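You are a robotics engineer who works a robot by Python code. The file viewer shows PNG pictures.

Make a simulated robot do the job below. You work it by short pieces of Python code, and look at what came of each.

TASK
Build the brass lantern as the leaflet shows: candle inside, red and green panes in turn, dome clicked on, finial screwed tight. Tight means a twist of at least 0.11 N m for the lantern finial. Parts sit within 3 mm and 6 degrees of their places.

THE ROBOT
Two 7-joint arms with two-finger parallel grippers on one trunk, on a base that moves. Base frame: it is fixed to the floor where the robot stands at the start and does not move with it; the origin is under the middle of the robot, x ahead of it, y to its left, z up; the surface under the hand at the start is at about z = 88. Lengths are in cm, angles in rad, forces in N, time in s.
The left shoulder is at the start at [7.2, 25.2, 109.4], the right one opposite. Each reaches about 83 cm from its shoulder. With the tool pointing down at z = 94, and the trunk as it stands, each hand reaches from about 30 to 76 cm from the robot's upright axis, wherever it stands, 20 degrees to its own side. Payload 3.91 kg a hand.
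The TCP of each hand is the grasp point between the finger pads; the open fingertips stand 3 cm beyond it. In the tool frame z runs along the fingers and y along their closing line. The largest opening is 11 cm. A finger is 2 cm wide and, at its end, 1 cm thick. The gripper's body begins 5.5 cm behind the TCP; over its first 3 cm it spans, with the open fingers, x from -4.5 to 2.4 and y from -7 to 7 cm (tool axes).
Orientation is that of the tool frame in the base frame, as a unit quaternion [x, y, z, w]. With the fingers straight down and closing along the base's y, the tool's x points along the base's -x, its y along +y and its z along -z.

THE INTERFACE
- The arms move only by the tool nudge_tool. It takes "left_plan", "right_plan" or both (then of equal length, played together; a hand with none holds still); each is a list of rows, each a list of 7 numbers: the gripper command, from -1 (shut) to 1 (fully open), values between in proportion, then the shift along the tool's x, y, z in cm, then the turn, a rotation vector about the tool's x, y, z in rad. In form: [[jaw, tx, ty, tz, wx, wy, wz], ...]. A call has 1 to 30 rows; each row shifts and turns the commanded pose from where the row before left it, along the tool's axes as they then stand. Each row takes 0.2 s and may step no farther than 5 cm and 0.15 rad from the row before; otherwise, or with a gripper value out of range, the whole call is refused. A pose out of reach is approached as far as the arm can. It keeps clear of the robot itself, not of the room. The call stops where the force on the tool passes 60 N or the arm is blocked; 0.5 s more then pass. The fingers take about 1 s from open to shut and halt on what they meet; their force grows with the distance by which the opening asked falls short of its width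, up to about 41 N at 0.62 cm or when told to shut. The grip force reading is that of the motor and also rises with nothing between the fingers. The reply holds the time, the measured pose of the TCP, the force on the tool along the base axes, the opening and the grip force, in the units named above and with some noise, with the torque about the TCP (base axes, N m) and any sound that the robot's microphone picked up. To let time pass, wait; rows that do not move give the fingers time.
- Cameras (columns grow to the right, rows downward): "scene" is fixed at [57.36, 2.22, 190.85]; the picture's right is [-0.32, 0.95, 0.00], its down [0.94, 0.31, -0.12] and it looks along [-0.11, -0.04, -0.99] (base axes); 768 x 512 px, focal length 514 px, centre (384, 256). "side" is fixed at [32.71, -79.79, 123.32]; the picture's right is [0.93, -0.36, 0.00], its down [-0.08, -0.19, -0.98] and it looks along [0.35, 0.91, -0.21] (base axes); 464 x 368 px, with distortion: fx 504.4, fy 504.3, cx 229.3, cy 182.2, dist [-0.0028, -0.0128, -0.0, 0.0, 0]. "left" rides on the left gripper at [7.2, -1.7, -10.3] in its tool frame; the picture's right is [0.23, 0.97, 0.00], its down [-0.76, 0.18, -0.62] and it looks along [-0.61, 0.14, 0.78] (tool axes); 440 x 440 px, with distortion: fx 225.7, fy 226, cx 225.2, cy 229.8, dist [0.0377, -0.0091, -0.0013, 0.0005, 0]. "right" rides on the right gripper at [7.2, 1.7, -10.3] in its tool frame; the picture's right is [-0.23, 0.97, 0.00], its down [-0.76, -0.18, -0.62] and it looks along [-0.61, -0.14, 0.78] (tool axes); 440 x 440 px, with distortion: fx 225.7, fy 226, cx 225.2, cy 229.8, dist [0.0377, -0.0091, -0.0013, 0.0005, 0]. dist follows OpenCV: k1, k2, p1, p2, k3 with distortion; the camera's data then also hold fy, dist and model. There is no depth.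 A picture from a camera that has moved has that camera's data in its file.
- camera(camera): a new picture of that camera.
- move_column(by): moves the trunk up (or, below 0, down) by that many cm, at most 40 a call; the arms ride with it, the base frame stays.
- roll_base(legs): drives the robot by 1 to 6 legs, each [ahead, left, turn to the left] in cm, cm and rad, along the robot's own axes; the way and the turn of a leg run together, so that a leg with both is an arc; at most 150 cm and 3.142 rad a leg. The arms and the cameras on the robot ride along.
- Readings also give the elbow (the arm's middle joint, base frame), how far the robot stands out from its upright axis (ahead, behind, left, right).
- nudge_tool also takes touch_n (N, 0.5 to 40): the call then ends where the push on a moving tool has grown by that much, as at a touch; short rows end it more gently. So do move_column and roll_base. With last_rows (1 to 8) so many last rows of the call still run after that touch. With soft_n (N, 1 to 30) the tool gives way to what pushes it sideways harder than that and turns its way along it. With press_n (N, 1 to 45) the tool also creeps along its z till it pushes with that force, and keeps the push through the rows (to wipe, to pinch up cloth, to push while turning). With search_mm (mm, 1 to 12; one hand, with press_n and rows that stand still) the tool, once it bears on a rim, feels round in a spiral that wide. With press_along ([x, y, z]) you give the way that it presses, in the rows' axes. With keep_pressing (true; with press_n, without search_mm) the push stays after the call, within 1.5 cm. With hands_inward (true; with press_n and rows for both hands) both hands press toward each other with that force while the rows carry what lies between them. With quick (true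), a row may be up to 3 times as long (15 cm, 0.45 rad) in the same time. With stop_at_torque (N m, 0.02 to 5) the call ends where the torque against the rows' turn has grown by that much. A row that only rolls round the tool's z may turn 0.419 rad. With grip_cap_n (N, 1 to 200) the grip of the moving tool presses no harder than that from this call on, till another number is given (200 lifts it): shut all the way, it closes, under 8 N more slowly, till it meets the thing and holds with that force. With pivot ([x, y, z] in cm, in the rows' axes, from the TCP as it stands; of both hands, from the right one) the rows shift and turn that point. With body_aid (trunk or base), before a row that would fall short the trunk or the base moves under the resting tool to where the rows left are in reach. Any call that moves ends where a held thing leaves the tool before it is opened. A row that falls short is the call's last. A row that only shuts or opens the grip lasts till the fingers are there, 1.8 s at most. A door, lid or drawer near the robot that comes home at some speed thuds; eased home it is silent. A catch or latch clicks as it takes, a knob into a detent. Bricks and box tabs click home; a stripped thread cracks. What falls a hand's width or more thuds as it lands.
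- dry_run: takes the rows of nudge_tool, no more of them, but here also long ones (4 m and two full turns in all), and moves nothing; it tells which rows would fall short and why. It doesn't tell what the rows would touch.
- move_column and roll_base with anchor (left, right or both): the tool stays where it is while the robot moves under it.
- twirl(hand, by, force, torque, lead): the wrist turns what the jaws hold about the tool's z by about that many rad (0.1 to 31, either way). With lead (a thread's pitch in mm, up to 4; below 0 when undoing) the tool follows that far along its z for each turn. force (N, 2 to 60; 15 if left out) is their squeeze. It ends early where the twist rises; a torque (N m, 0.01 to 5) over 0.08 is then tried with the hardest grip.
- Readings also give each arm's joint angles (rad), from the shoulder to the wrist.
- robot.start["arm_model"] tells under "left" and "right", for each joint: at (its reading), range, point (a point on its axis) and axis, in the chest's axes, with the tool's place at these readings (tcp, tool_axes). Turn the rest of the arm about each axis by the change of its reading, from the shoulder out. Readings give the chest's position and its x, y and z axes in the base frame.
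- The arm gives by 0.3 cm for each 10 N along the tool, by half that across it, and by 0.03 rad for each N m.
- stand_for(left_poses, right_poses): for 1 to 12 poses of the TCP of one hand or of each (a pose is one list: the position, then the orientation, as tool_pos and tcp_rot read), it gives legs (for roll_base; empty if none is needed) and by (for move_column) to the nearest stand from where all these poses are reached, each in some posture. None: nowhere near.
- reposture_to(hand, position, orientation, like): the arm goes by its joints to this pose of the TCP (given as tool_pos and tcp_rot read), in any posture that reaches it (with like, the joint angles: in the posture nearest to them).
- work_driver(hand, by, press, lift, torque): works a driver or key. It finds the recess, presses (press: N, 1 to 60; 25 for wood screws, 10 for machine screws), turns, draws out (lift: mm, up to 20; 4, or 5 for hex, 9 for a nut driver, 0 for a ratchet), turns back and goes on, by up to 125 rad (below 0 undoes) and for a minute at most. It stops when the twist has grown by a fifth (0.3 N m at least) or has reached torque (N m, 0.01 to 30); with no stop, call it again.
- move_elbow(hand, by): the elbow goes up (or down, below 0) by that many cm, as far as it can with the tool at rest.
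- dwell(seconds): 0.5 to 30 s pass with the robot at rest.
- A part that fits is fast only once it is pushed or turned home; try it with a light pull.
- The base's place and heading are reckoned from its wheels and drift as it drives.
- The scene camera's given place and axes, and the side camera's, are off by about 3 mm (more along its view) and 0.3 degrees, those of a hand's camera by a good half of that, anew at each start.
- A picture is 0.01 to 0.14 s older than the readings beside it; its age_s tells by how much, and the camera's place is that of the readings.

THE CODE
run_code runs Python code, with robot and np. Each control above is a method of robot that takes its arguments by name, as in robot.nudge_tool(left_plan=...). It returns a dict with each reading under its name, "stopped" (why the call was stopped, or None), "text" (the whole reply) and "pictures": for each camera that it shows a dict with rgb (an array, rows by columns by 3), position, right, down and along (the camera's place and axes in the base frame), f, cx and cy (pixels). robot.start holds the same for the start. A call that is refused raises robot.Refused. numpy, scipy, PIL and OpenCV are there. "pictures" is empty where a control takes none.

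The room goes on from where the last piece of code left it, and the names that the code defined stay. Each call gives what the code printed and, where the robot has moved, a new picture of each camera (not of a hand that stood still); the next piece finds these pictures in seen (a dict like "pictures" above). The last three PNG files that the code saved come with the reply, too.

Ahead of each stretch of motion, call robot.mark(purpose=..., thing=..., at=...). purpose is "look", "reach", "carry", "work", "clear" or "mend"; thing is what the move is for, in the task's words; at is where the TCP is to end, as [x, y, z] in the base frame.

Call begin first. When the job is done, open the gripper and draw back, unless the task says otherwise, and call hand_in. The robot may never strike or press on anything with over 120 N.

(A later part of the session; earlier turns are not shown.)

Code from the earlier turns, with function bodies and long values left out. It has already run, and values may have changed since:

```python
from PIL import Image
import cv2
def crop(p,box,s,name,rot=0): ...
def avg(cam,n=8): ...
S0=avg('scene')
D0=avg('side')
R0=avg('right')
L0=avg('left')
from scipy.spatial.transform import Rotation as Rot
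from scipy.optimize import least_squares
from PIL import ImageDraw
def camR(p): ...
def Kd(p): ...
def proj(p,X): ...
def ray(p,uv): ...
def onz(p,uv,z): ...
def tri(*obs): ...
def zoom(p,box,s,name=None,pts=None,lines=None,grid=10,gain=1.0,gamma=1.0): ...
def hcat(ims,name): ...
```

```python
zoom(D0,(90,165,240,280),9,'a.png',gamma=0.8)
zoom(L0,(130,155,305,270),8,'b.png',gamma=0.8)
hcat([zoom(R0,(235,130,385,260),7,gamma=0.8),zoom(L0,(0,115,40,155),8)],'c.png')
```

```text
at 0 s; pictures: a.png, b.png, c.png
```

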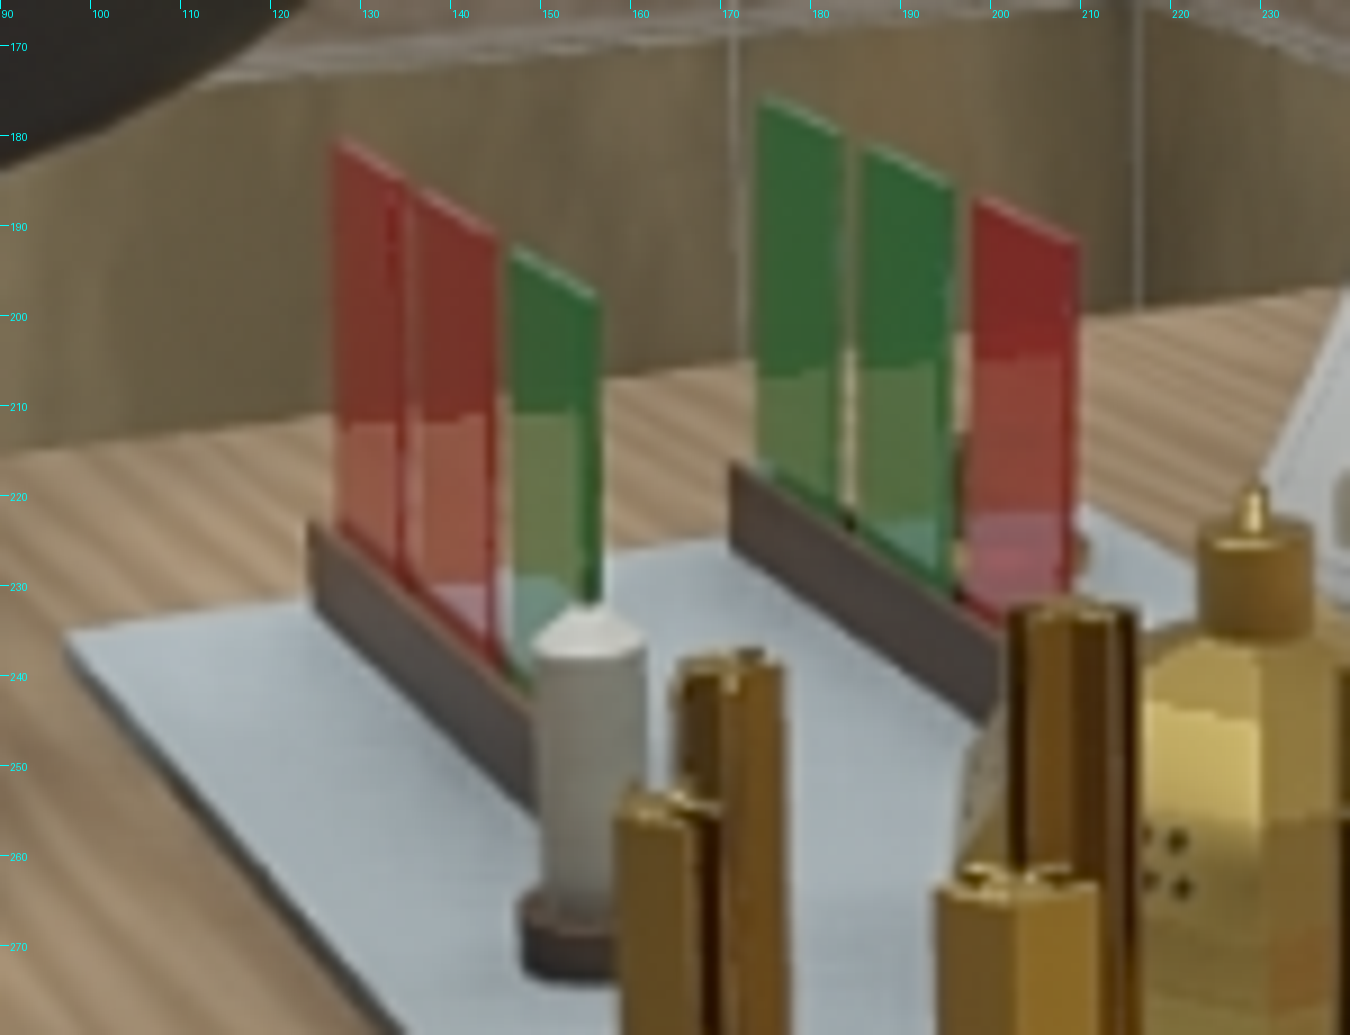

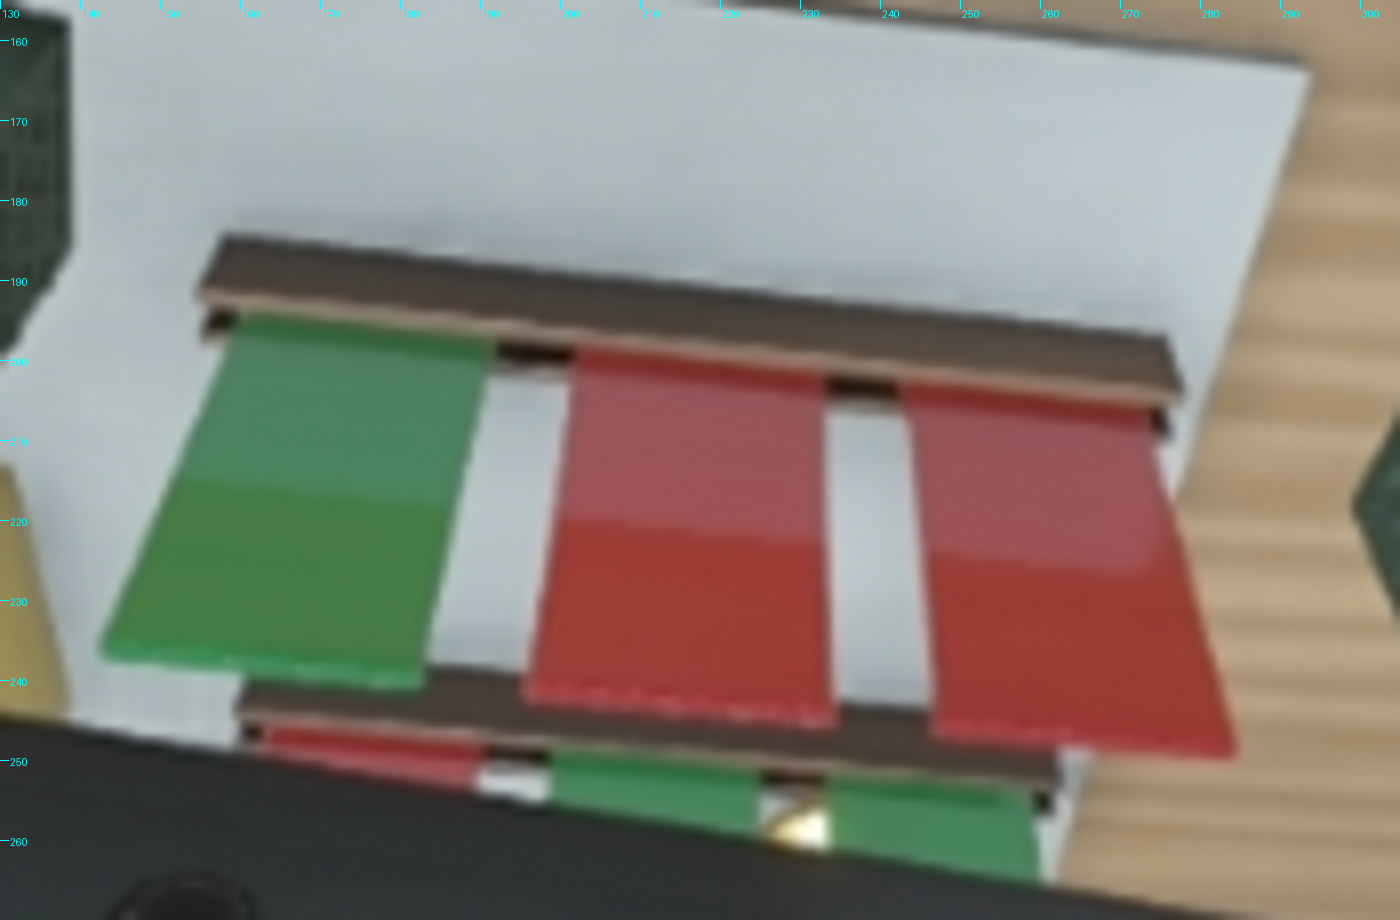

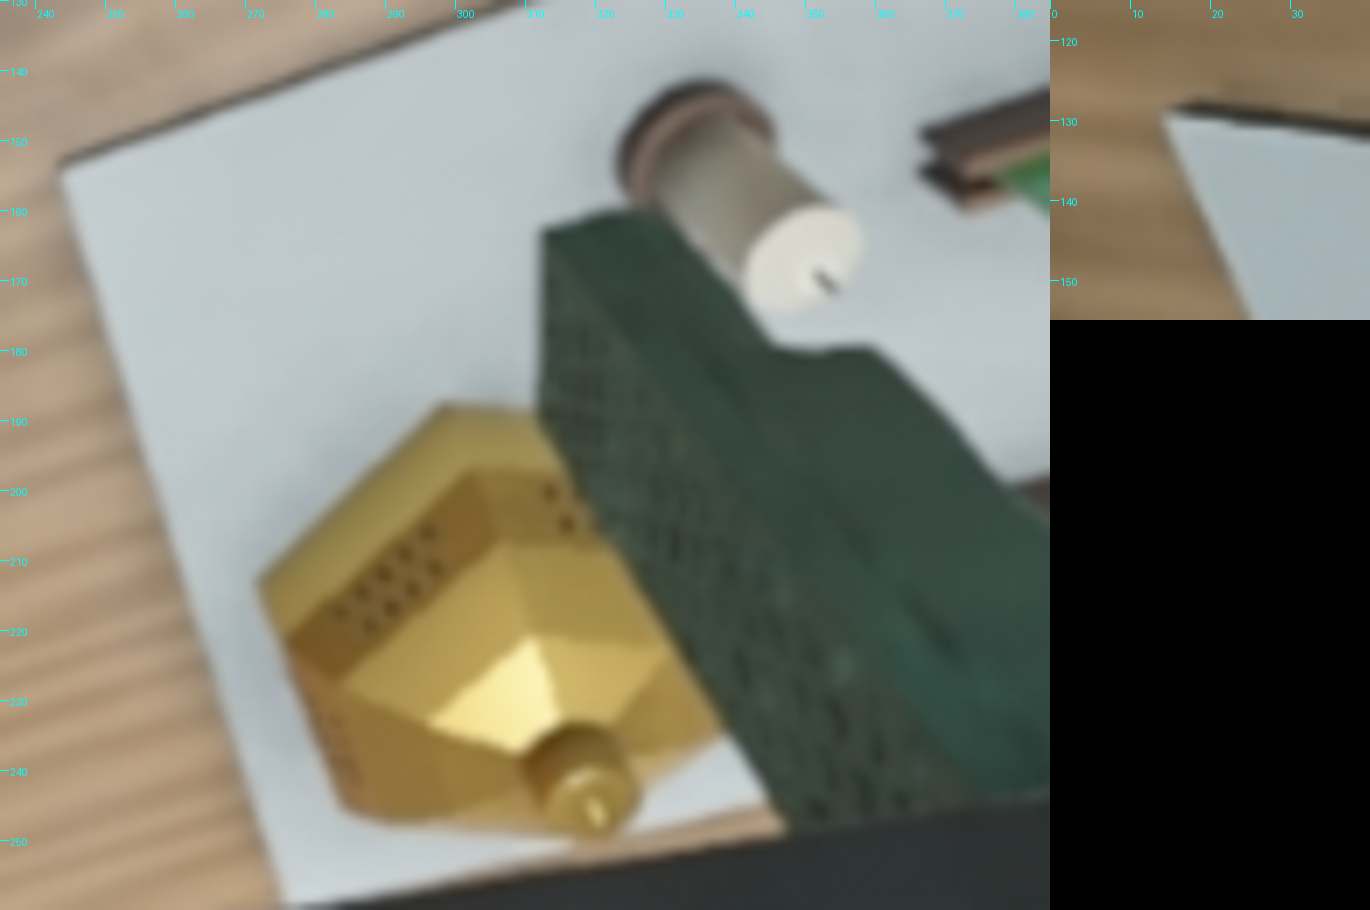

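```python
def avg(cam,n=8):
    ps=[robot.camera(camera=cam)['pictures'][cam] for i in range(n)]
    p=dict(ps[-1]); p['rgb']=np.mean([q['rgb'].astype(float) for q in ps],0)
    for k in ('position','right','down','along'): p[k]=np.mean([q[k] for q in ps],0)
    p['cam']=cam; p['sd']=np.std([q['position'] for q in ps],0)
    return p
R0=avg('right'); L0=avg('left'); S0['cam']='scene'; D0['cam']='side'
print(R0['sd'],R0['position'],L0['position'])
PAR={}; PRI={}
def par(n,v,s=10.): PAR[n]=float(v); PRI[n]=(float(v),s)
for c,(st,sr) in dict(scene=(.3,.005),side=(.3,.005),left=(.15,.003),right=(.15,.003)).items():
    for i in range(3): par(f'{c}t{i}',0,st*(1.5 if i==2 else 1)); par(f'{c}r{i}',0,sr)
par('pp',0.25,0.3)
def cor(p,q=None):
    q=q or PAR; c=p['cam']; R=camR(p); o=dict(p)
    o['position']=p['position']+R.T@np.array([q[f'{c}t{i}'] for i in range(3)])
    R2=Rot.from_rotvec([q[f'{c}r{i}'] for i in range(3)]).as_matrix()@R
    o['right'],o['down'],o['along']=R2
    if c!='scene': o['cx']=p['cx']+q['pp']; o['cy']=p['cy']+q['pp']
    return o
OBS=[]
def ob(p,f,uv,s=0.5,tag=''): OBS.append((p,f,np.array(uv,float),s,tag))
def pt(n,v=None):
    if v is not None:
        for a,b in zip('xyz',v): par(n+a,b)
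    return lambda q:np.array([q[n+'x'],q[n+'y'],q[n+'z']])
def solve(show=1.0,extra=None):
    names=list(PAR)
    def res(x,rep=False):
        q=dict(zip(names,x)); cs={}; r=[]
        for p,f,uv,s,tag in OBS: cs.setdefault(id(p),[p,[],[],[],[]]); e=cs[id(p)]; e[1].append(f(q)); e[2].append(uv); e[3].append(s); e[4].append(tag)
        for p,X,uv,s,tg in cs.values():
            e=proj(cor(p,q),X)-uv
            if rep:
                for a,b,c in zip(e,uv,tg):
                    if abs(a).max()>show: print(p['cam'],c,b,a)
            r.append((e/np.array(s)[:,None]).ravel())
        r.append([(q[n]-PRI[n][0])/PRI[n][1] for n in names])
        if extra: r.append(extra(q))
        return np.concatenate(r)
    s=least_squares(res,[PAR[n] for n in names],loss='soft_l1',f_scale=2.)
    res(s.x,True); PAR.update(zip(names,s.x))
    global SD; SD=dict(zip(names,np.sqrt(np.diag(np.linalg.inv(s.jac.T@s.jac)))))
    print('cost',s.cost,len(s.fun))
def rep(*pre): print('  '.join(f'{n}={PAR[n]:.3f}({SD.get(n,0):.3f})' for n in PAR if not pre or n.startswith(pre)))
for n,v in dict(bx=52,by=-21.9,bth=.14,bzt=88,bzm=89,bzb=90.3,bzp=101,bRb=6.8,bRo=7.5,bRp=6.5,zmat=88.8).items(): par(n,v)
def hv(k,R,z): return lambda q:np.array([q['bx']+q[R]*np.cos(q['bth']+k*np.pi/3),q['by']+q[R]*np.sin(q['bth']+k*np.pi/3),q[z]])
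for p,R,z,d in [(S0,'bRb','bzb',{0:(269,286.8),1:(303,275.3),2:(310,240),3:(283.6,217.5)}),
 (S0,'bRp','bzp',{0:(255,281.1),3:(271,207.7),4:(234.6,219.8),5:(227.1,256.1),1:(290.8,268.3),2:(298.75,232.1)}),
 (S0,'bRo','bzt',{0:(270,290.9),1:(307,278.4),2:(314.8,240.3)}),
 (D0,'bRb','bzb',{4:(203,356.5),3:(157.4,341.7),5:(252.8,342.6)}),(D0,'bRo','bzm',{3:(153.1,351.3),5:(257.8,353.1)}),(D0,'bRo','bzt',{3:(153.1,358.3),5:(257.7,360.3)}),
 (D0,'bRp','bzp',{4:(202.9,265.2),3:(158.4,255.3),5:(250.9,256.1)}),
 (R0,'bRb','bzb',{3:(164.8,155.8),2:(208.8,163),1:(223.6,198)}),(R0,'bRo','bzt',{3:(165.8,147.2),2:(211.5,154.4)}),(R0,'bRp','bzp',{2:(201.3,200.7),3:(149,192.8)})]:
    for k,uv in d.items(): ob(p,hv(k,R,z),uv,.5,f'{R}{z}{k}')
for n,v,os_ in [('m0',(48.2,-10.6),[(S0,(338.25,253.75)),(R0,(243.5,154.4)),(L0,(14,129))]),('m1',(43.7,29),[(S0,(535,293.25)),(D0,(97,235.5)),(L0,(293.9,163.7))]),('m2',(75,-7.3),[(S0,(308.7,388.3)),(D0,(304.8,276.2))])]:
    par(n+'x',v[0]);par(n+'y',v[1])
    for p,uv in os_: ob(p,(lambda n:lambda q:np.array([q[n+'x'],q[n+'y'],q['zmat']]))(n),uv,.5,n)
f=pt('stud',(63.4,-.7,98.5))
for p,uv in [(S0,(358.7,344.8)),(D0,(229.3,218.3)),(R0,(320.7,247.3))]: ob(p,f,uv,.6,'stud')
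f=pt('can',(51.2,3.8,96.1))
for p,uv in [(S0,(403.2,287)),(D0,(155.3,232.7)),(R0,(351.3,168.7))]: ob(p,f,uv,.5,'can')
for n,v in dict(r0x=52.5,r0y=18,r0a=1.69,r1x=63.5,r1y=19,r1a=1.69,rs=6.8,rw=5.2,rz=99).items(): par(n,v)
def pc(r,i,e): return lambda q:np.array([q[f'r{r}x']+((i-1)*q['rs']+e*q['rw']/2)*np.cos(q[f'r{r}a']),q[f'r{r}y']+((i-1)*q['rs']+e*q['rw']/2)*np.sin(q[f'r{r}a']),q['rz']])
for p,r,L in [(S0,0,[(433.8,305.8),(462.3,311.2),(471.6,313.2),(500.2,318.8),(509,320.6),(537.7,326.3)]),
 (L0,0,[(142.5,236.5),(183,240.4),(195.4,241.5),(234.5,245),(246.5,246.3),(284.7,249.2)]),
 (D0,0,[(127.7,180.4),(134.7,185),(136.5,186.2),(144.4,190.9),(147,192.4),(155.6,197.8)][::-1]),
 (S0,1,[(422,368.4),(450.9,374.2),(459.8,376.3),(488.7,382),(497.8,384),(526.8,389.9)]),
 (D0,1,[(174.8,175.4),(182.9,179.5),(186,181),(195.2,185.4),(198.5,186.8),(208.8,191.6)][::-1])]:
    for j,uv in enumerate(L): ob(p,pc(r,j//2,2*(j%2)-1),uv,.5,f'pane{r}{j}')
solve(); rep()
S=cor(S0);D=cor(D0)
print('cup base',onz(S,(484.9,401.8),89.6),'top',[onz(S,(488,404.6),z) for z in (92,93,94)])
print('fin',onz(S,(407.4,387.7),91),onz(S,(407.8,389.5),93.5))
```

```text
[0. 0. 0.] [ 34.09 -10.55 126.6 ] [ 32.38  15.49 122.32]
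cost 19.43248461199246 205
scenet0=-0.082(0.221)  scener0=0.001(0.002)  scenet1=-0.175(0.231)  scener1=0.000(0.002)  scenet2=0.284(0.307)  scener2=-0.004(0.002)  sidet0=-0.028(0.207)  sider0=0.000(0.002)  sidet1=0.009(0.211)  sider1=0.002(0.002)  sidet2=-0.428(0.354)  sider2=0.002(0.002)  leftt0=-0.002(0.129)  leftr0=0.002(0.003)  leftt1=0.090(0.127)  leftr1=-0.002(0.003)  leftt2=0.101(0.168)  leftr2=0.001(0.002)  rightt0=0.042(0.125)  rightr0=-0.001(0.002)  rightt1=-0.036(0.117)  rightr1=-0.002(0.003)  rightt2=-0.058(0.160)  rightr2=-0.002(0.002)  pp=0.172(0.286)  bx=51.885(0.147)  by=-21.979(0.152)  bth=0.131(0.004)  bzt=88.310(0.222)  bzm=89.286(0.219)  bzb=90.545(0.213)  bzp=101.885(0.175)  bRb=6.967(0.043)  bRo=7.629(0.045)  bRp=6.525(0.038)  zmat=88.838(0.239)  m0x=48.212(0.157)  m0y=-10.612(0.148)  m1x=43.546(0.171)  m1y=28.876(0.208)  m2x=74.827(0.230)  m2y=-7.510(0.170)  studx=63.234(0.196)  study=-0.702(0.153)  studz=98.604(0.219)  canx=50.987(0.160)  cany=3.711(0.149)  canz=96.189(0.215)  r0x=51.574(0.166)  r0y=18.707(0.152)  r0a=1.688(0.004)  r1x=62.436(0.194)  r1y=19.969(0.162)  r1a=1.688(0.005)  rs=6.567(0.039)  rw=4.998(0.043)  rz=100.928(0.198)
cup base [66.524 25.403 89.6  ] top [array([66.608, 25.546, 92.   ]), array([66.513, 25.308, 93.   ]), array([66.417, 25.07 , 94.   ])]
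fin [68.505 10.398 91.   ] [68.506 10.359 93.5  ]
at 0 s; pictures: none, as the robot has not moved
```

```python
AM=robot.start['arm_model']
def fk(h,q,cp,cR):
    m=AM[h]; R=np.eye(3); t=np.zeros(3); pts=[]
    for i in range(7):
        p=np.array(m['point'][i]); a=np.array(m['axis'][i]); pts.append(cp+cR@(R@p+t))
        Ri=Rot.from_rotvec(a/np.linalg.norm(a)*(q[i]-m['at'][i])).as_matrix()
        t=R@(p-Ri@p)+t; R=R@Ri
    return cp+cR@(R@np.array(m['tcp'])+t), cR@R@np.array(m['tool_axes']).T, pts
cp0=np.array(robot.start['chest position']); cR0=np.array(robot.start['chest axes']).T
print(fk('left',robot.start['left_joint angles'],cp0,cR0)[:2])
def Rdown(a): # a: direction of the closing line (deg)
    return Rot.from_euler('z',a-90,degrees=True)*Rot.from_quat([0,1,0,0])
def ik(h,p,R,q0,cp,cR):
    rg=np.array(AM[h]['range']); mid=rg.mean(1); hw=(rg[:,1]-rg[:,0])/2
    def f(q):
        P_,R_,_=fk(h,q,cp,cR)
        return np.r_[P_-p,30*Rot.from_matrix(R_@R.as_matrix().T).as_rotvec(),0.1*((q-mid)/hw)**3]
    s=least_squares(f,np.clip(q0,rg[:,0]+1e-3,rg[:,1]-1e-3),bounds=(rg[:,0],rg[:,1]))
    return s.x,np.linalg.norm(s.fun[:6]),np.min(hw-abs(s.x-mid)),fk(h,s.x,cp,cR)[2][3]
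poses=[('cup',(66.5,25.4,95),90),('cup',(66.5,25.4,95),7),('cupin',(52,-22,97),37),('cupin',(52,-22,97),97),('can',(51,3.7,97),60),('p0',(52.3,12.2,101),7),('p0up',(52.3,12.2,115),7),('p5',(61.7,26.5,115),7),('fin',(68.5,10.4,93),60)]
for k in range(6):
    a=37.5+60*k; poses.append((f's{k}',(51.9+5.2*np.cos(np.radians(a)),-22+5.2*np.sin(np.radians(a)),116),[37.5,97.5,-22.5][k%3]))
poses.append(('s1b',(51.2,-16.8,116),-82.5));poses.append(('s4b',(52.6,-27.2,116),-82.5))
for (bx,by,bt,dz) in [(-1,-10,-.45,0),(-1,-10,-.45,10)]:
    Rz=Rot.from_euler('z',bt).as_matrix(); cp=Rz@cp0+[bx,by,dz]; cR=Rz@cR0; print(bx,by,bt,dz)
    for n,p,a in poses:
        q,e,m,el=ik('left',np.array(p),Rdown(a),robot.start['left_joint angles'],cp,cR); print(n,a,q.round(2),round(e,2),round(m,2),el.round(0))
print(robot.stand_for(left_poses=[list(p)+list(Rdown(a).as_quat()) for n,p,a in poses[1:3]+poses[5:15]])['text'])
```

```text
(array([ 39.581,  17.286, 111.998]), array([[-1.   , -0.002,  0.001],
       [-0.002,  1.   ,  0.   ],
       [-0.001,  0.   , -1.   ]]))
-1 -10 -0.45 0
cup 90 [ 2.04  1.42 -1.36  1.4  -1.61  1.72 -2.71] 0.0 0.28 [ 38.  35. 109.]
cup 7 [ 2.93  1.29 -2.57  2.04 -1.82  1.41 -3.  ] 22.12 0.0 [ 38.  34. 116.]
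cupin 37 [ 2.3   0.51 -1.65  1.64 -1.39  1.58 -2.49] 0.0 0.43 [ 49.   9. 115.]
cupin 97 [ 2.32  0.51 -1.68  1.64 -1.38  1.56 -1.45] 0.0 0.45 [ 49.   9. 116.]
can 60 [ 2.18  1.29 -1.44  2.15 -1.44  1.73 -2.34] 0.0 0.28 [ 41.  32. 111.]
p0 7 [ 1.76  1.32 -0.8   2.27 -1.38  2.01 -3.  ] 9.2 0.0 [ 40.  34. 108.]
p0up 7 [ 2.72  1.27 -1.5   2.08 -1.08  2.01 -3.  ] 10.22 0.0 [ 39.  33. 117.]
p5 7 [ 2.96  1.4  -1.82  2.   -1.25  2.01 -3.  ] 22.98 0.0 [ 36.  36. 115.]
fin 60 [ 2.15  1.15 -1.56  1.43 -1.56  1.63 -2.93] 0.0 0.07 [ 44.  29. 110.]
s0 37.5 [ 2.61  0.45 -1.6   1.27 -1.18  1.89 -2.74] 0.0 0.12 [ 46.   8. 124.]
s1 97.5 [ 2.66  0.55 -1.6   1.51 -1.1   1.85 -1.54] 0.0 0.15 [ 46.  12. 125.]
s2 -22.5 [ 2.35  0.44 -1.12  1.79 -1.22  2.01 -3.  ] 7.92 0.0 [ 48.   7. 118.]
s3 37.5 [ 2.62  0.32 -1.55  1.37 -1.11  1.84 -2.49] 0.0 0.17 [ 45.   4. 126.]
s4 97.5 [ 2.63  0.22 -1.66  1.11 -1.11  1.83 -1.64] 0.0 0.18 [ 44.   1. 126.]
s5 -22.5 [ 2.3   0.39 -1.12  1.64 -1.39  2.01 -3.  ] 14.97 0.0 [ 49.   5. 117.]
s1b -82.5 [ 2.21  0.34 -0.8   2.32 -0.98  2.01 -3.  ] 30.11 0.0 [ 49.   4. 115.]
s4b -82.5 [ 2.22  0.23 -0.93  2.13 -1.2   2.01 -3.  ] 33.07 0.0 [ 48.   0. 115.]
-1 -10 -0.45 10
cup 90 [ 1.75  1.42 -1.33  1.4  -1.61  1.47 -2.71] 0.0 0.29 [ 37.  35. 117.]
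cup 7 [ 2.6   1.28 -2.57  1.93 -2.06  1.11 -3.  ] 19.6 0.0 [ 40.  33. 122.]
cupin 37 [ 2.12  0.51 -1.7   1.66 -1.56  1.45 -2.47] 0.0 0.53 [ 50.   9. 120.]
cupin 97 [ 2.13  0.51 -1.71  1.66 -1.56  1.45 -1.42] 0.0 0.56 [ 50.   9. 120.]
can 60 [ 1.92  1.3  -1.48  2.17 -1.66  1.53 -2.35] 0.0 0.34 [ 40.  33. 117.]
p0 7 [ 2.96  1.29 -2.57  2.35 -1.66  1.4  -3.  ] 9.35 0.0 [ 38.  34. 126.]
p0up 7 [ 2.06  1.33 -1.01  2.23 -1.28  2.01 -3.  ] 9.19 0.0 [ 40.  34. 120.]
p5 7 [ 2.2   1.46 -1.22  2.11 -1.43  2.01 -3.  ] 22.1 0.0 [ 36.  36. 121.]
fin 60 [ 1.92  1.13 -1.55  1.41 -1.62  1.43 -2.94] 0.0 0.07 [ 44.  28. 116.]
s0 37.5 [ 2.44  0.54 -1.61  1.49 -1.29  1.73 -2.65] 0.0 0.28 [ 48.  10. 129.]
s1 97.5 [ 2.48  0.63 -1.62  1.71 -1.23  1.7  -1.46] 0.0 0.3 [ 48.  13. 130.]
s2 -22.5 [ 2.12  0.46 -1.11  1.93 -1.41  2.01 -3.  ] 6.69 0.0 [ 50.   7. 121.]
s3 37.5 [ 2.46  0.39 -1.59  1.58 -1.24  1.69 -2.4 ] 0.0 0.32 [ 48.   5. 130.]
s4 97.5 [ 2.47  0.31 -1.67  1.34 -1.23  1.67 -1.53] 0.0 0.34 [ 47.   3. 131.]
s5 -22.5 [ 2.12  0.4  -1.13  1.74 -1.54  2.01 -3.  ] 13.92 0.0 [ 49.   5. 121.]
s1b -82.5 [ 2.15  0.34 -1.03  2.48 -1.21  2.01 -3.  ] 29.03 0.0 [ 49.   4. 122.]
s4b -82.5 [ 2.15  0.23 -1.13  2.27 -1.4   2.01 -3.  ] 32.05 0.0 [ 48.  -0. 122.]
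legs: [[7.5, -15.0, 0.0], [0.0, 0.0, -0.262]]
by: 10.0
at 0 s; pictures: scene, side
```

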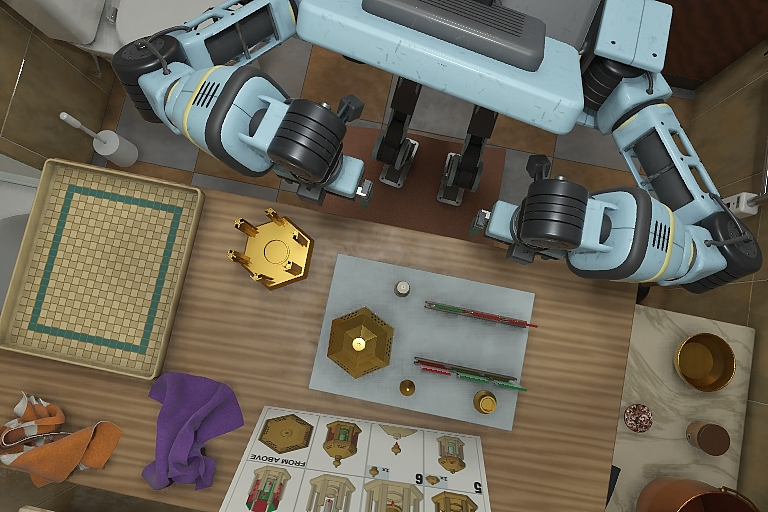

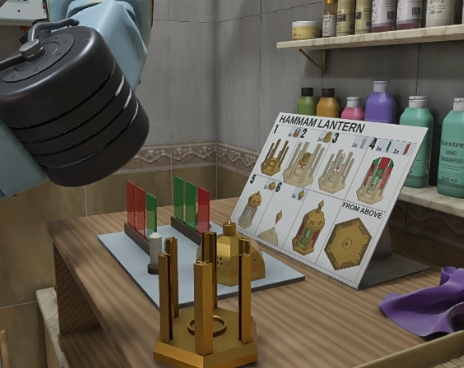

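```python
LAST=robot.start
def pose(r=None,h='left'):
    r=r or LAST; return np.array(r[h+'_tool_pos'],float),Rot.from_quat(r[h+'_tcp_rot'])
def jw(o): return float(np.clip(o/5.5-1,-1,1))
JAW={'left':1.,'right':1.}
def ang(R):
    M=R.as_matrix(); return np.degrees(np.arctan2(M[1,1],M[0,1]))%360, np.degrees(M[:2,2])
def st(r,h='left'):
    global LAST
    if h+'_tool_pos' in r: LAST=r
    p,R=pose(r,h); a,t=ang(R)
    print('t',r['t'],'stop',r['stopped'],'p',p,'a %.2f'%a,'lean',t.round(2),'F',r[h+'_contact_force'],'T',r[h+'_wrist_torque'],'open',r[h+'_opening'],'grip',r[h+'_grip_force'],'q',r[h+'_joint angles'])
    for l in r['text'].split('\n'):
        if not l.startswith(('left_','right_','t:','trunk','robot x','stands','chest','at ')): print('  >',l)
def mkrows(wps,R1=None,jaw=None,h='left',v=4.0,w=0.13,rad=4.,rot=(0,1),jr=(0,1),start=None,nmin=2,hold=0):
    p0,R0_=start or pose(None,h); R1=R1 if R1 is not None else R0_
    W=[p0]+[np.array(x,float) for x in wps]; pts=[W[0]]
    for i in range(1,len(W)-1):
        a=W[i-1]-W[i]; b=W[i+1]-W[i]; la=np.linalg.norm(a); lb=np.linalg.norm(b)
        ra=min(rad,la*(.9 if i==1 else .5)); rb=min(rad,lb*(.9 if i==len(W)-2 else .5))
        for t in np.linspace(0,1,12): pts.append(W[i]+(1-t)**2*a/la*ra+t*t*b/lb*rb)
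    pts.append(W[-1]); pts=np.array(pts); s=np.r_[0,np.cumsum(np.linalg.norm(np.diff(pts,axis=0),axis=1))+1e-9]
    rv=(R1*R0_.inv()).as_rotvec(); j0=JAW[h]; j1=j0 if jaw is None else jaw
    for n in range(nmin,200):
        t=(np.arange(n)+.5)/n; sp=np.sin(np.clip(np.minimum(t,1-t)/.25,0,1)*np.pi/2); u=np.cumsum(sp)/sp.sum()
        rows=[];p=p0;R=R0_
        for x in u:
            pn=np.array([np.interp(x*s[-1],s,pts[:,k]) for k in range(3)])
            Rn=Rot.from_rotvec(rv*np.clip((x-rot[0])/(rot[1]-rot[0]),0,1))*R0_
            j=j0+(j1-j0)*np.clip((x-jr[0])/(jr[1]-jr[0]),0,1)
            rows.append([float(np.clip(j,-1,1))]+list(R.inv().apply(pn-p))+list((R.inv()*Rn).as_rotvec())); p=pn;R=Rn
        A=np.array(rows)
        if np.linalg.norm(A[:,1:4],axis=1).max()<=v and np.linalg.norm(A[:,4:],axis=1).max()<=w: break
    return A.tolist()+[[j1,0,0,0,0,0,0]]*hold
def run(rows,h='left',**kw):
    r=robot.nudge_tool(**{h+'_plan':rows},**kw); JAW[h]=rows[-1][0]; st(r,h); return r
def go(wps,R1=None,jaw=None,h='left',kw={},**k):
    rows=mkrows(wps,R1,jaw,h,**k); assert len(rows)<=30,len(rows)
    return run(rows,h,**kw)
rows=mkrows([(64,24.7,110),(66.5,25.4,104.5)],Rdown(96.7),jw(5.5))
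print(len(rows),robot.dry_run(left_plan=rows)['text'])
robot.mark(purpose='reach',thing='candle cup',at=[66.5,25.4,95])
r=run(rows)
L1=avg('left'); D1=avg('side'); S1=avg('scene'); r1=r
zoom(cor(L1),(130,110,330,290),6,'a.png',pts=[(66.5,25.4,88.84),(66.5,25.4,93),(68.5,10.4,91)])
```

```text
10 every row is in reach
t 2.7 stop None p [ 66.6   25.46 104.43] a 96.42 lean [-0.01  0.23] F [0.0, 0.2, 0.8] T [0.02, 0.0, 0.0] open 5.38 grip 0.1 q [2.347, 0.4, -1.614, 0.827, -1.44, 1.765, -2.594]
  > left joints allow a turn about the tool's z of: [0.349, -5.585]
at 3 s; pictures: scene, left, side, a.png
```

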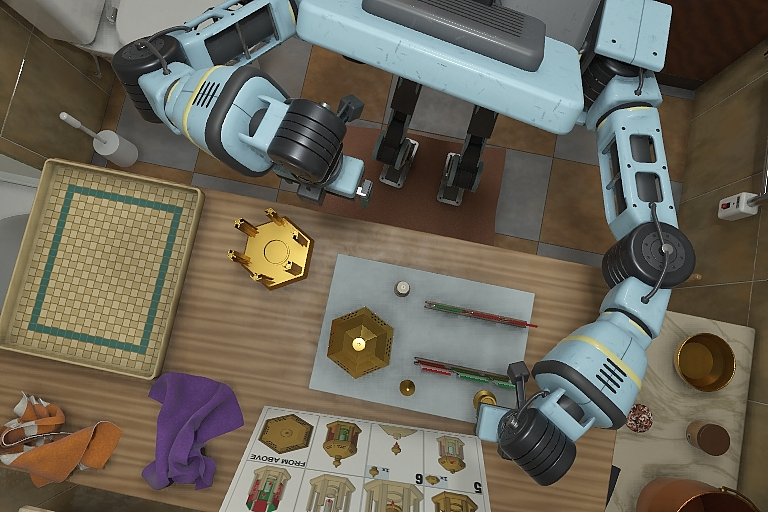

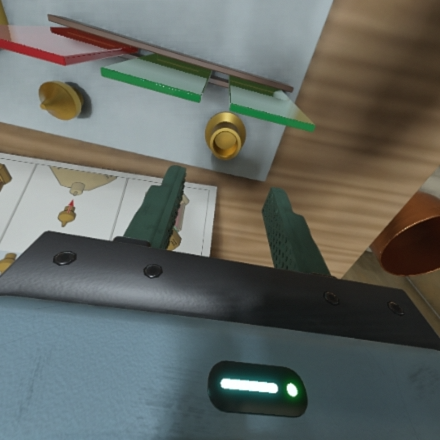

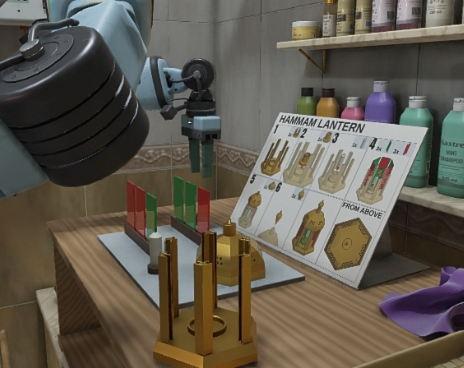

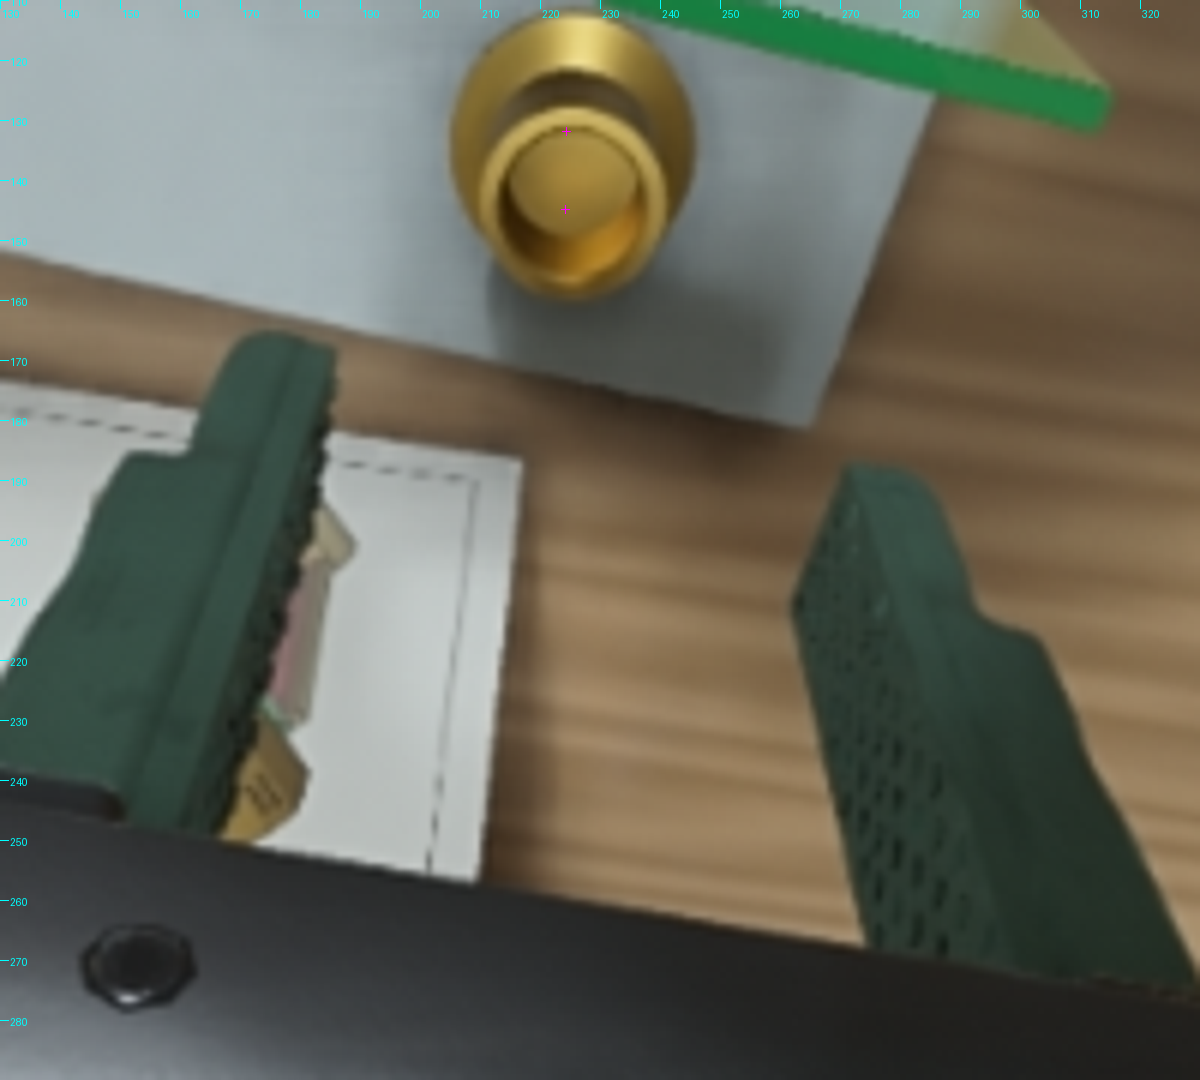

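```python
def tw(r,X,h='left'):
    p,R=pose(r,h); return p+R.apply(X)
tips=lambda o:np.array([[x,y*o/2,3] for x in (-1,1) for y in (-1,1)])
zoom(cor(L1),(0,10,180,130),8,'a.png',pts=[pc(1,i,e)(PAR) for i in range(3) for e in (-1,1)])
zoom(cor(L1),(170,70,330,220),8,'b.png',pts=[pc(1,i,e)(PAR) for i in range(3) for e in (-1,1)]+list(tw(r1,tips(5.38))))
zoom(cor(D1),(150,80,240,200),10,'c.png',pts=tw(r1,np.r_[tips(5.38),[[2.4,-7,-5.5],[-4.5,-7,-5.5],[7.2,-1.7,-10.3]]]),gamma=.7)
```

```text
at 3 s; pictures: a.png, b.png, c.png
```

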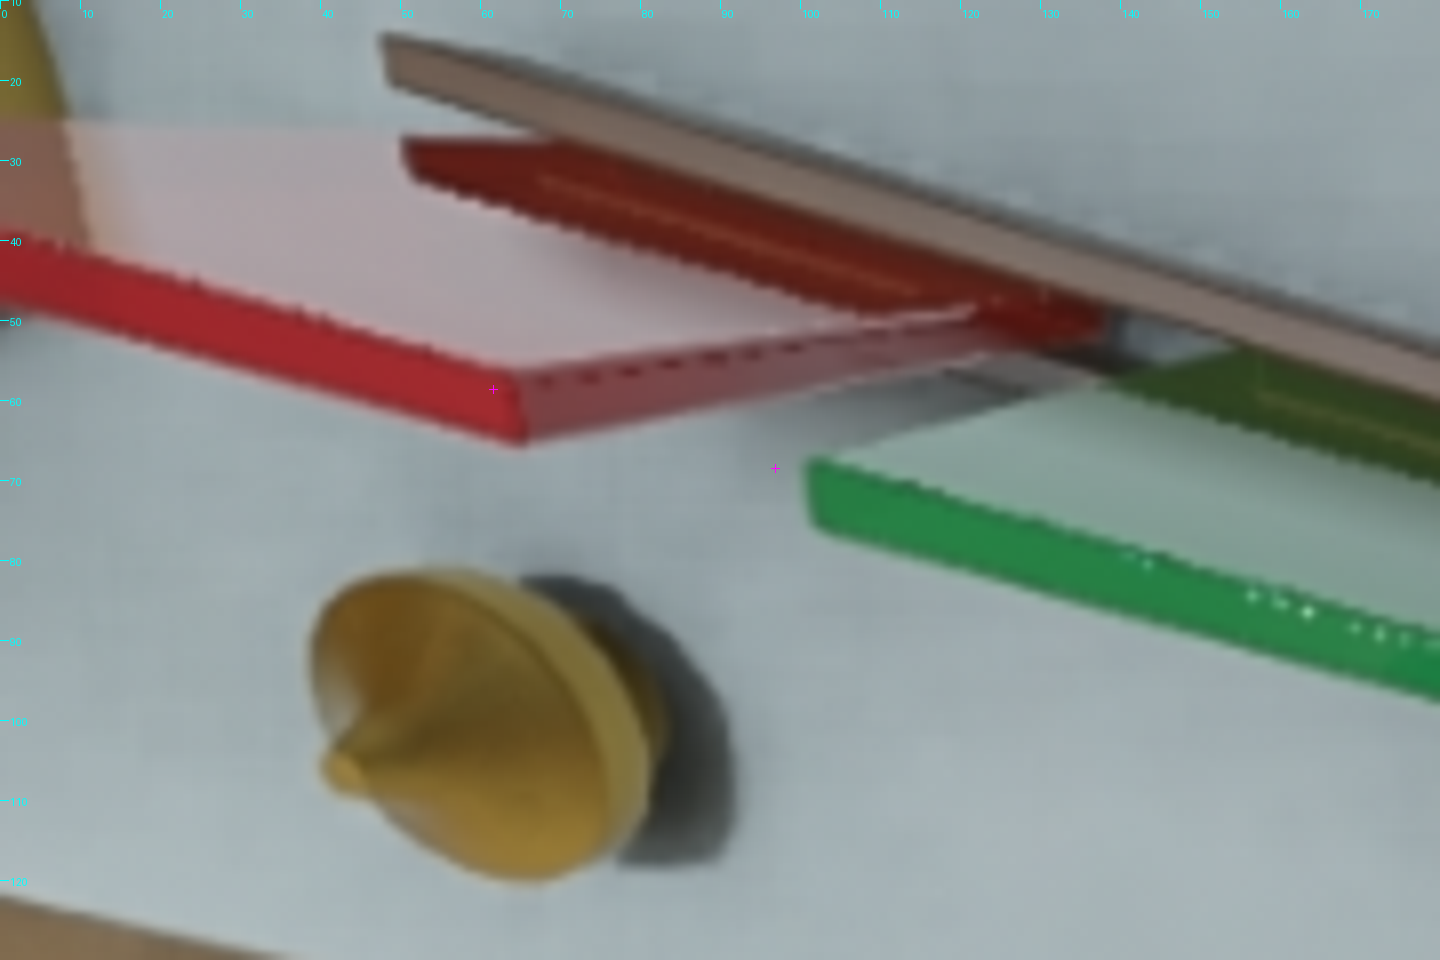

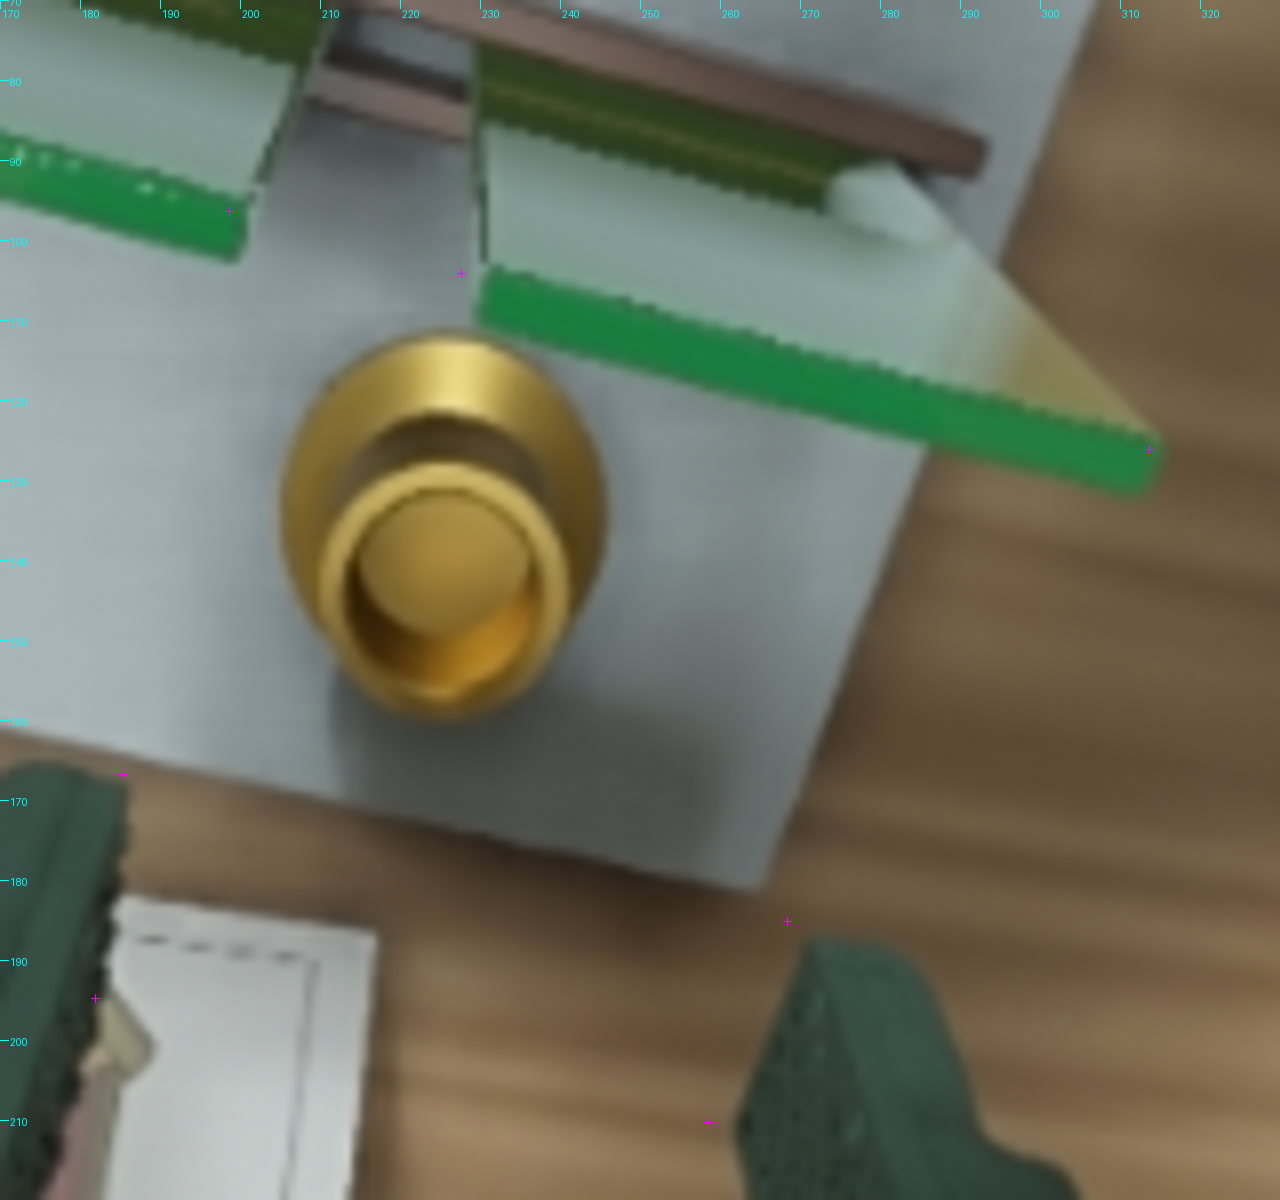

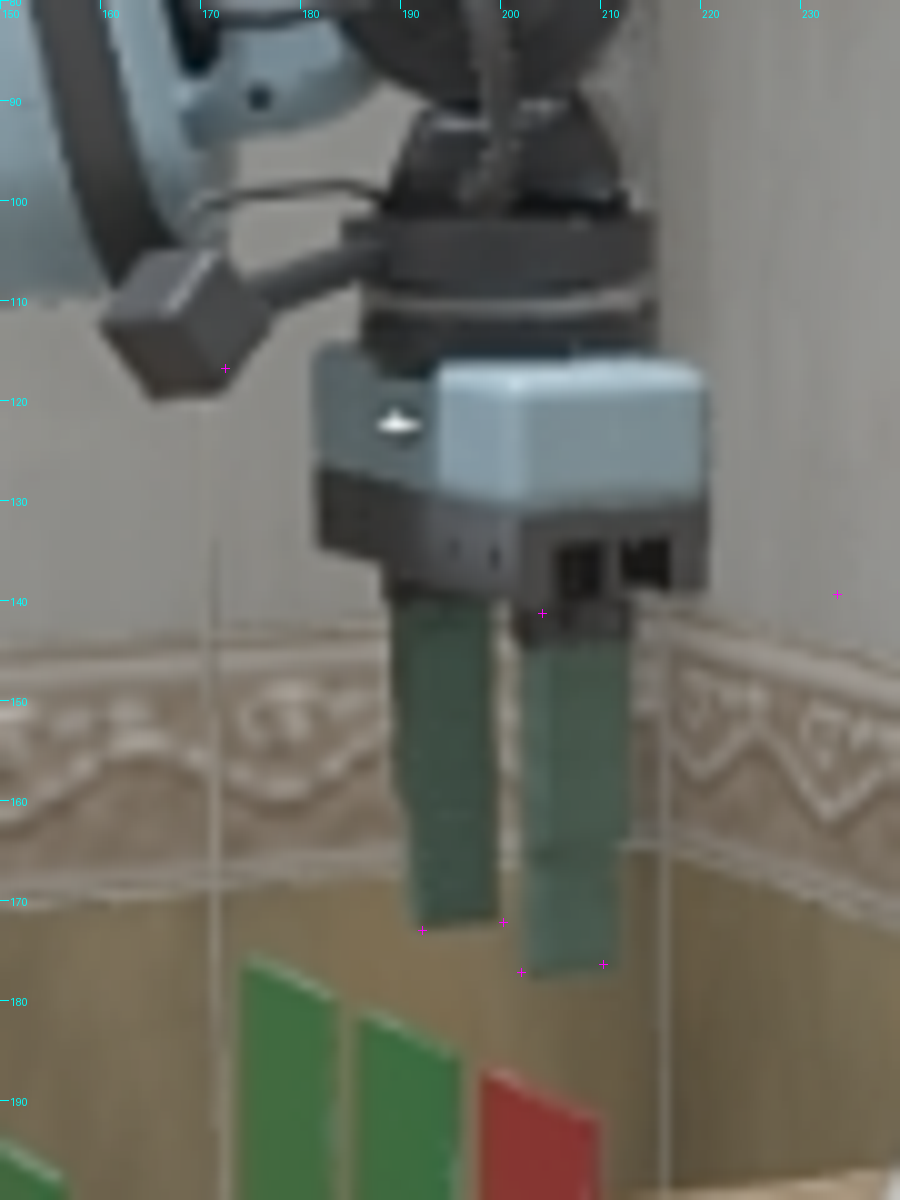

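```python
for (i,e),uv in {(0,1):(64.6,61.3),(1,-1):(101.1,71.3),(1,1):(200.6,99.2),(2,-1):(230,106.2),(2,1):(314.3,128.3)}.items(): ob(L1,pc(1,i,e),uv,.7,'pane')
par('m3x',70);par('m3y',32)
for p,uv in [(L1,(265.2,181.4)),(S0,(511.8,430.8))]: ob(p,lambda q:np.array([q['m3x'],q['m3y'],q['zmat']]),uv,.5,'m3')
f=pt('cup',(66.5,25.4,93)); ob(L1,f,(225.4,143.8),.4,'cup'); ob(S0,f,(488,404.6),.3,'cup')
f=lambda q:np.array([q['cupx'],q['cupy'],q['zmat']+.4]); ob(L1,f,(225.4,132.7),.6,'cupb'); ob(S0,f,(484.9,401.8),.4,'cupb')
f=pt('fin',(68.5,10.4,93)); ob(L1,f,(43,106.4),.5,'fin'); ob(S0,f,(407.8,389.5),.4,'fin')
par('fw',1,.1);par('fz',3,.07);par('fo',0,.1)
def ft(r,h,x,y):
    p,R=pose(r,h); o=r[h+'_opening']; M=R.as_matrix()
    return lambda q:p+M@np.array([x*q['fw'],y*(o/2+q['fo']),q['fz']])
for p,r_,h,d in [(L1,r1,'left',{(1,1):(270.9,187.3),(-1,1):(261.6,210.5),(1,-1):(186,168.5)}),(L0,robot.start,'left',{(1,-1):(138.7,157.3),(-1,-1):(139,186.5),(1,1):(311.3,195.8),(-1,1):(299,218.5)}),(R0,robot.start,'right',{(1,1):(312.2,162.8),(-1,1):(311.8,189),(1,-1):(142,199.3),(-1,-1):(152.7,221.7)})]:
    for (x,y),uv in d.items(): ob(p,ft(r_,h,x,y),uv,1.,'tip')
solve(); rep()
for p,r_,h in [(L0,robot.start,'left'),(L1,r1,'left'),(R0,robot.start,'right')]:
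    t,R=pose(r_,h); print(R.inv().apply(p['position']-t),R.inv().apply(camR(p)).ravel())
print(robot.camera(camera='left')['text'])
def circ(c,r,z,n=40): t=np.linspace(0,2*np.pi,n); return np.c_[c[0]+r*np.cos(t),c[1]+r*np.sin(t),np.full(n,z)]
q=PAR;c=(q['cupx'],q['cupy']);cf=(q['finx'],q['finy'])
hcat([zoom(cor(L1),(195,105,255,170),12,lines=[circ(c,1.5,q['cupz']),circ(c,1.2,q['cupz']),circ(c,1.2,q['cupz']-2),circ(c,2.25,q['zmat'])]),zoom(cor(L1),(30,70,100,130),11,lines=[circ(cf,1.5,q['zmat']+2),circ(cf,1.5,q['zmat']+2.8)])],'a.png')
```

```text
left cupb [225.4 132.7] [-0.149  1.094]
left tip [186.  168.5] [-1.084 -0.26 ]
cost 29.769978888456524 264
scenet0=-0.117(0.202)  scener0=-0.000(0.002)  scenet1=-0.121(0.202)  scener1=-0.000(0.002)  scenet2=0.191(0.151)  scener2=-0.004(0.001)  sidet0=-0.033(0.164)  sider0=-0.001(0.002)  sidet1=0.132(0.199)  sider1=0.002(0.002)  sidet2=-0.604(0.250)  sider2=0.001(0.002)  leftt0=-0.108(0.044)  leftr0=0.002(0.002)  leftt1=0.057(0.056)  leftr1=-0.004(0.002)  leftt2=0.037(0.128)  leftr2=0.001(0.002)  rightt0=-0.017(0.054)  rightr0=0.000(0.002)  rightt1=-0.157(0.063)  rightr1=-0.002(0.002)  rightt2=-0.022(0.122)  rightr2=-0.002(0.002)  pp=0.067(0.279)  bx=51.878(0.082)  by=-22.027(0.072)  bth=0.131(0.003)  bzt=88.195(0.156)  bzm=89.172(0.155)  bzb=90.432(0.151)  bzp=101.788(0.132)  bRb=6.981(0.035)  bRo=7.643(0.035)  bRp=6.542(0.030)  zmat=88.745(0.157)  m0x=48.207(0.094)  m0y=-10.648(0.080)  m1x=43.524(0.088)  m1y=28.928(0.091)  m2x=74.867(0.123)  m2y=-7.534(0.103)  studx=63.254(0.112)  study=-0.717(0.092)  studz=98.513(0.171)  canx=50.979(0.088)  cany=3.698(0.081)  canz=96.097(0.153)  r0x=51.583(0.072)  r0y=18.709(0.043)  r0a=1.688(0.004)  r1x=62.476(0.068)  r1y=20.012(0.035)  r1a=1.687(0.003)  rs=6.589(0.023)  rw=4.987(0.027)  rz=100.873(0.128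)  m3x=70.246(0.096)  m3y=32.142(0.079)  cupx=66.527(0.090)  cupy=25.488(0.054)  cupz=92.364(0.253)  finx=68.500(0.091)  finy=10.352(0.072)  finz=93.590(0.184)  fw=0.943(0.023)  fz=2.979(0.066)  fo=0.094(0.044)
[  7.203  -1.736 -10.21 ] [ 0.229  0.973  0.002 -0.761  0.18  -0.624 -0.608  0.141  0.782]
[  7.228  -1.61  -10.278] [ 0.227  0.974  0.002 -0.761  0.179 -0.624 -0.608  0.14   0.781]
[  7.26   1.68 -10.4 ] [-0.226  0.974  0.001 -0.762 -0.176 -0.623 -0.607 -0.142  0.782]
taken
at 3 s; pictures: a.png
```

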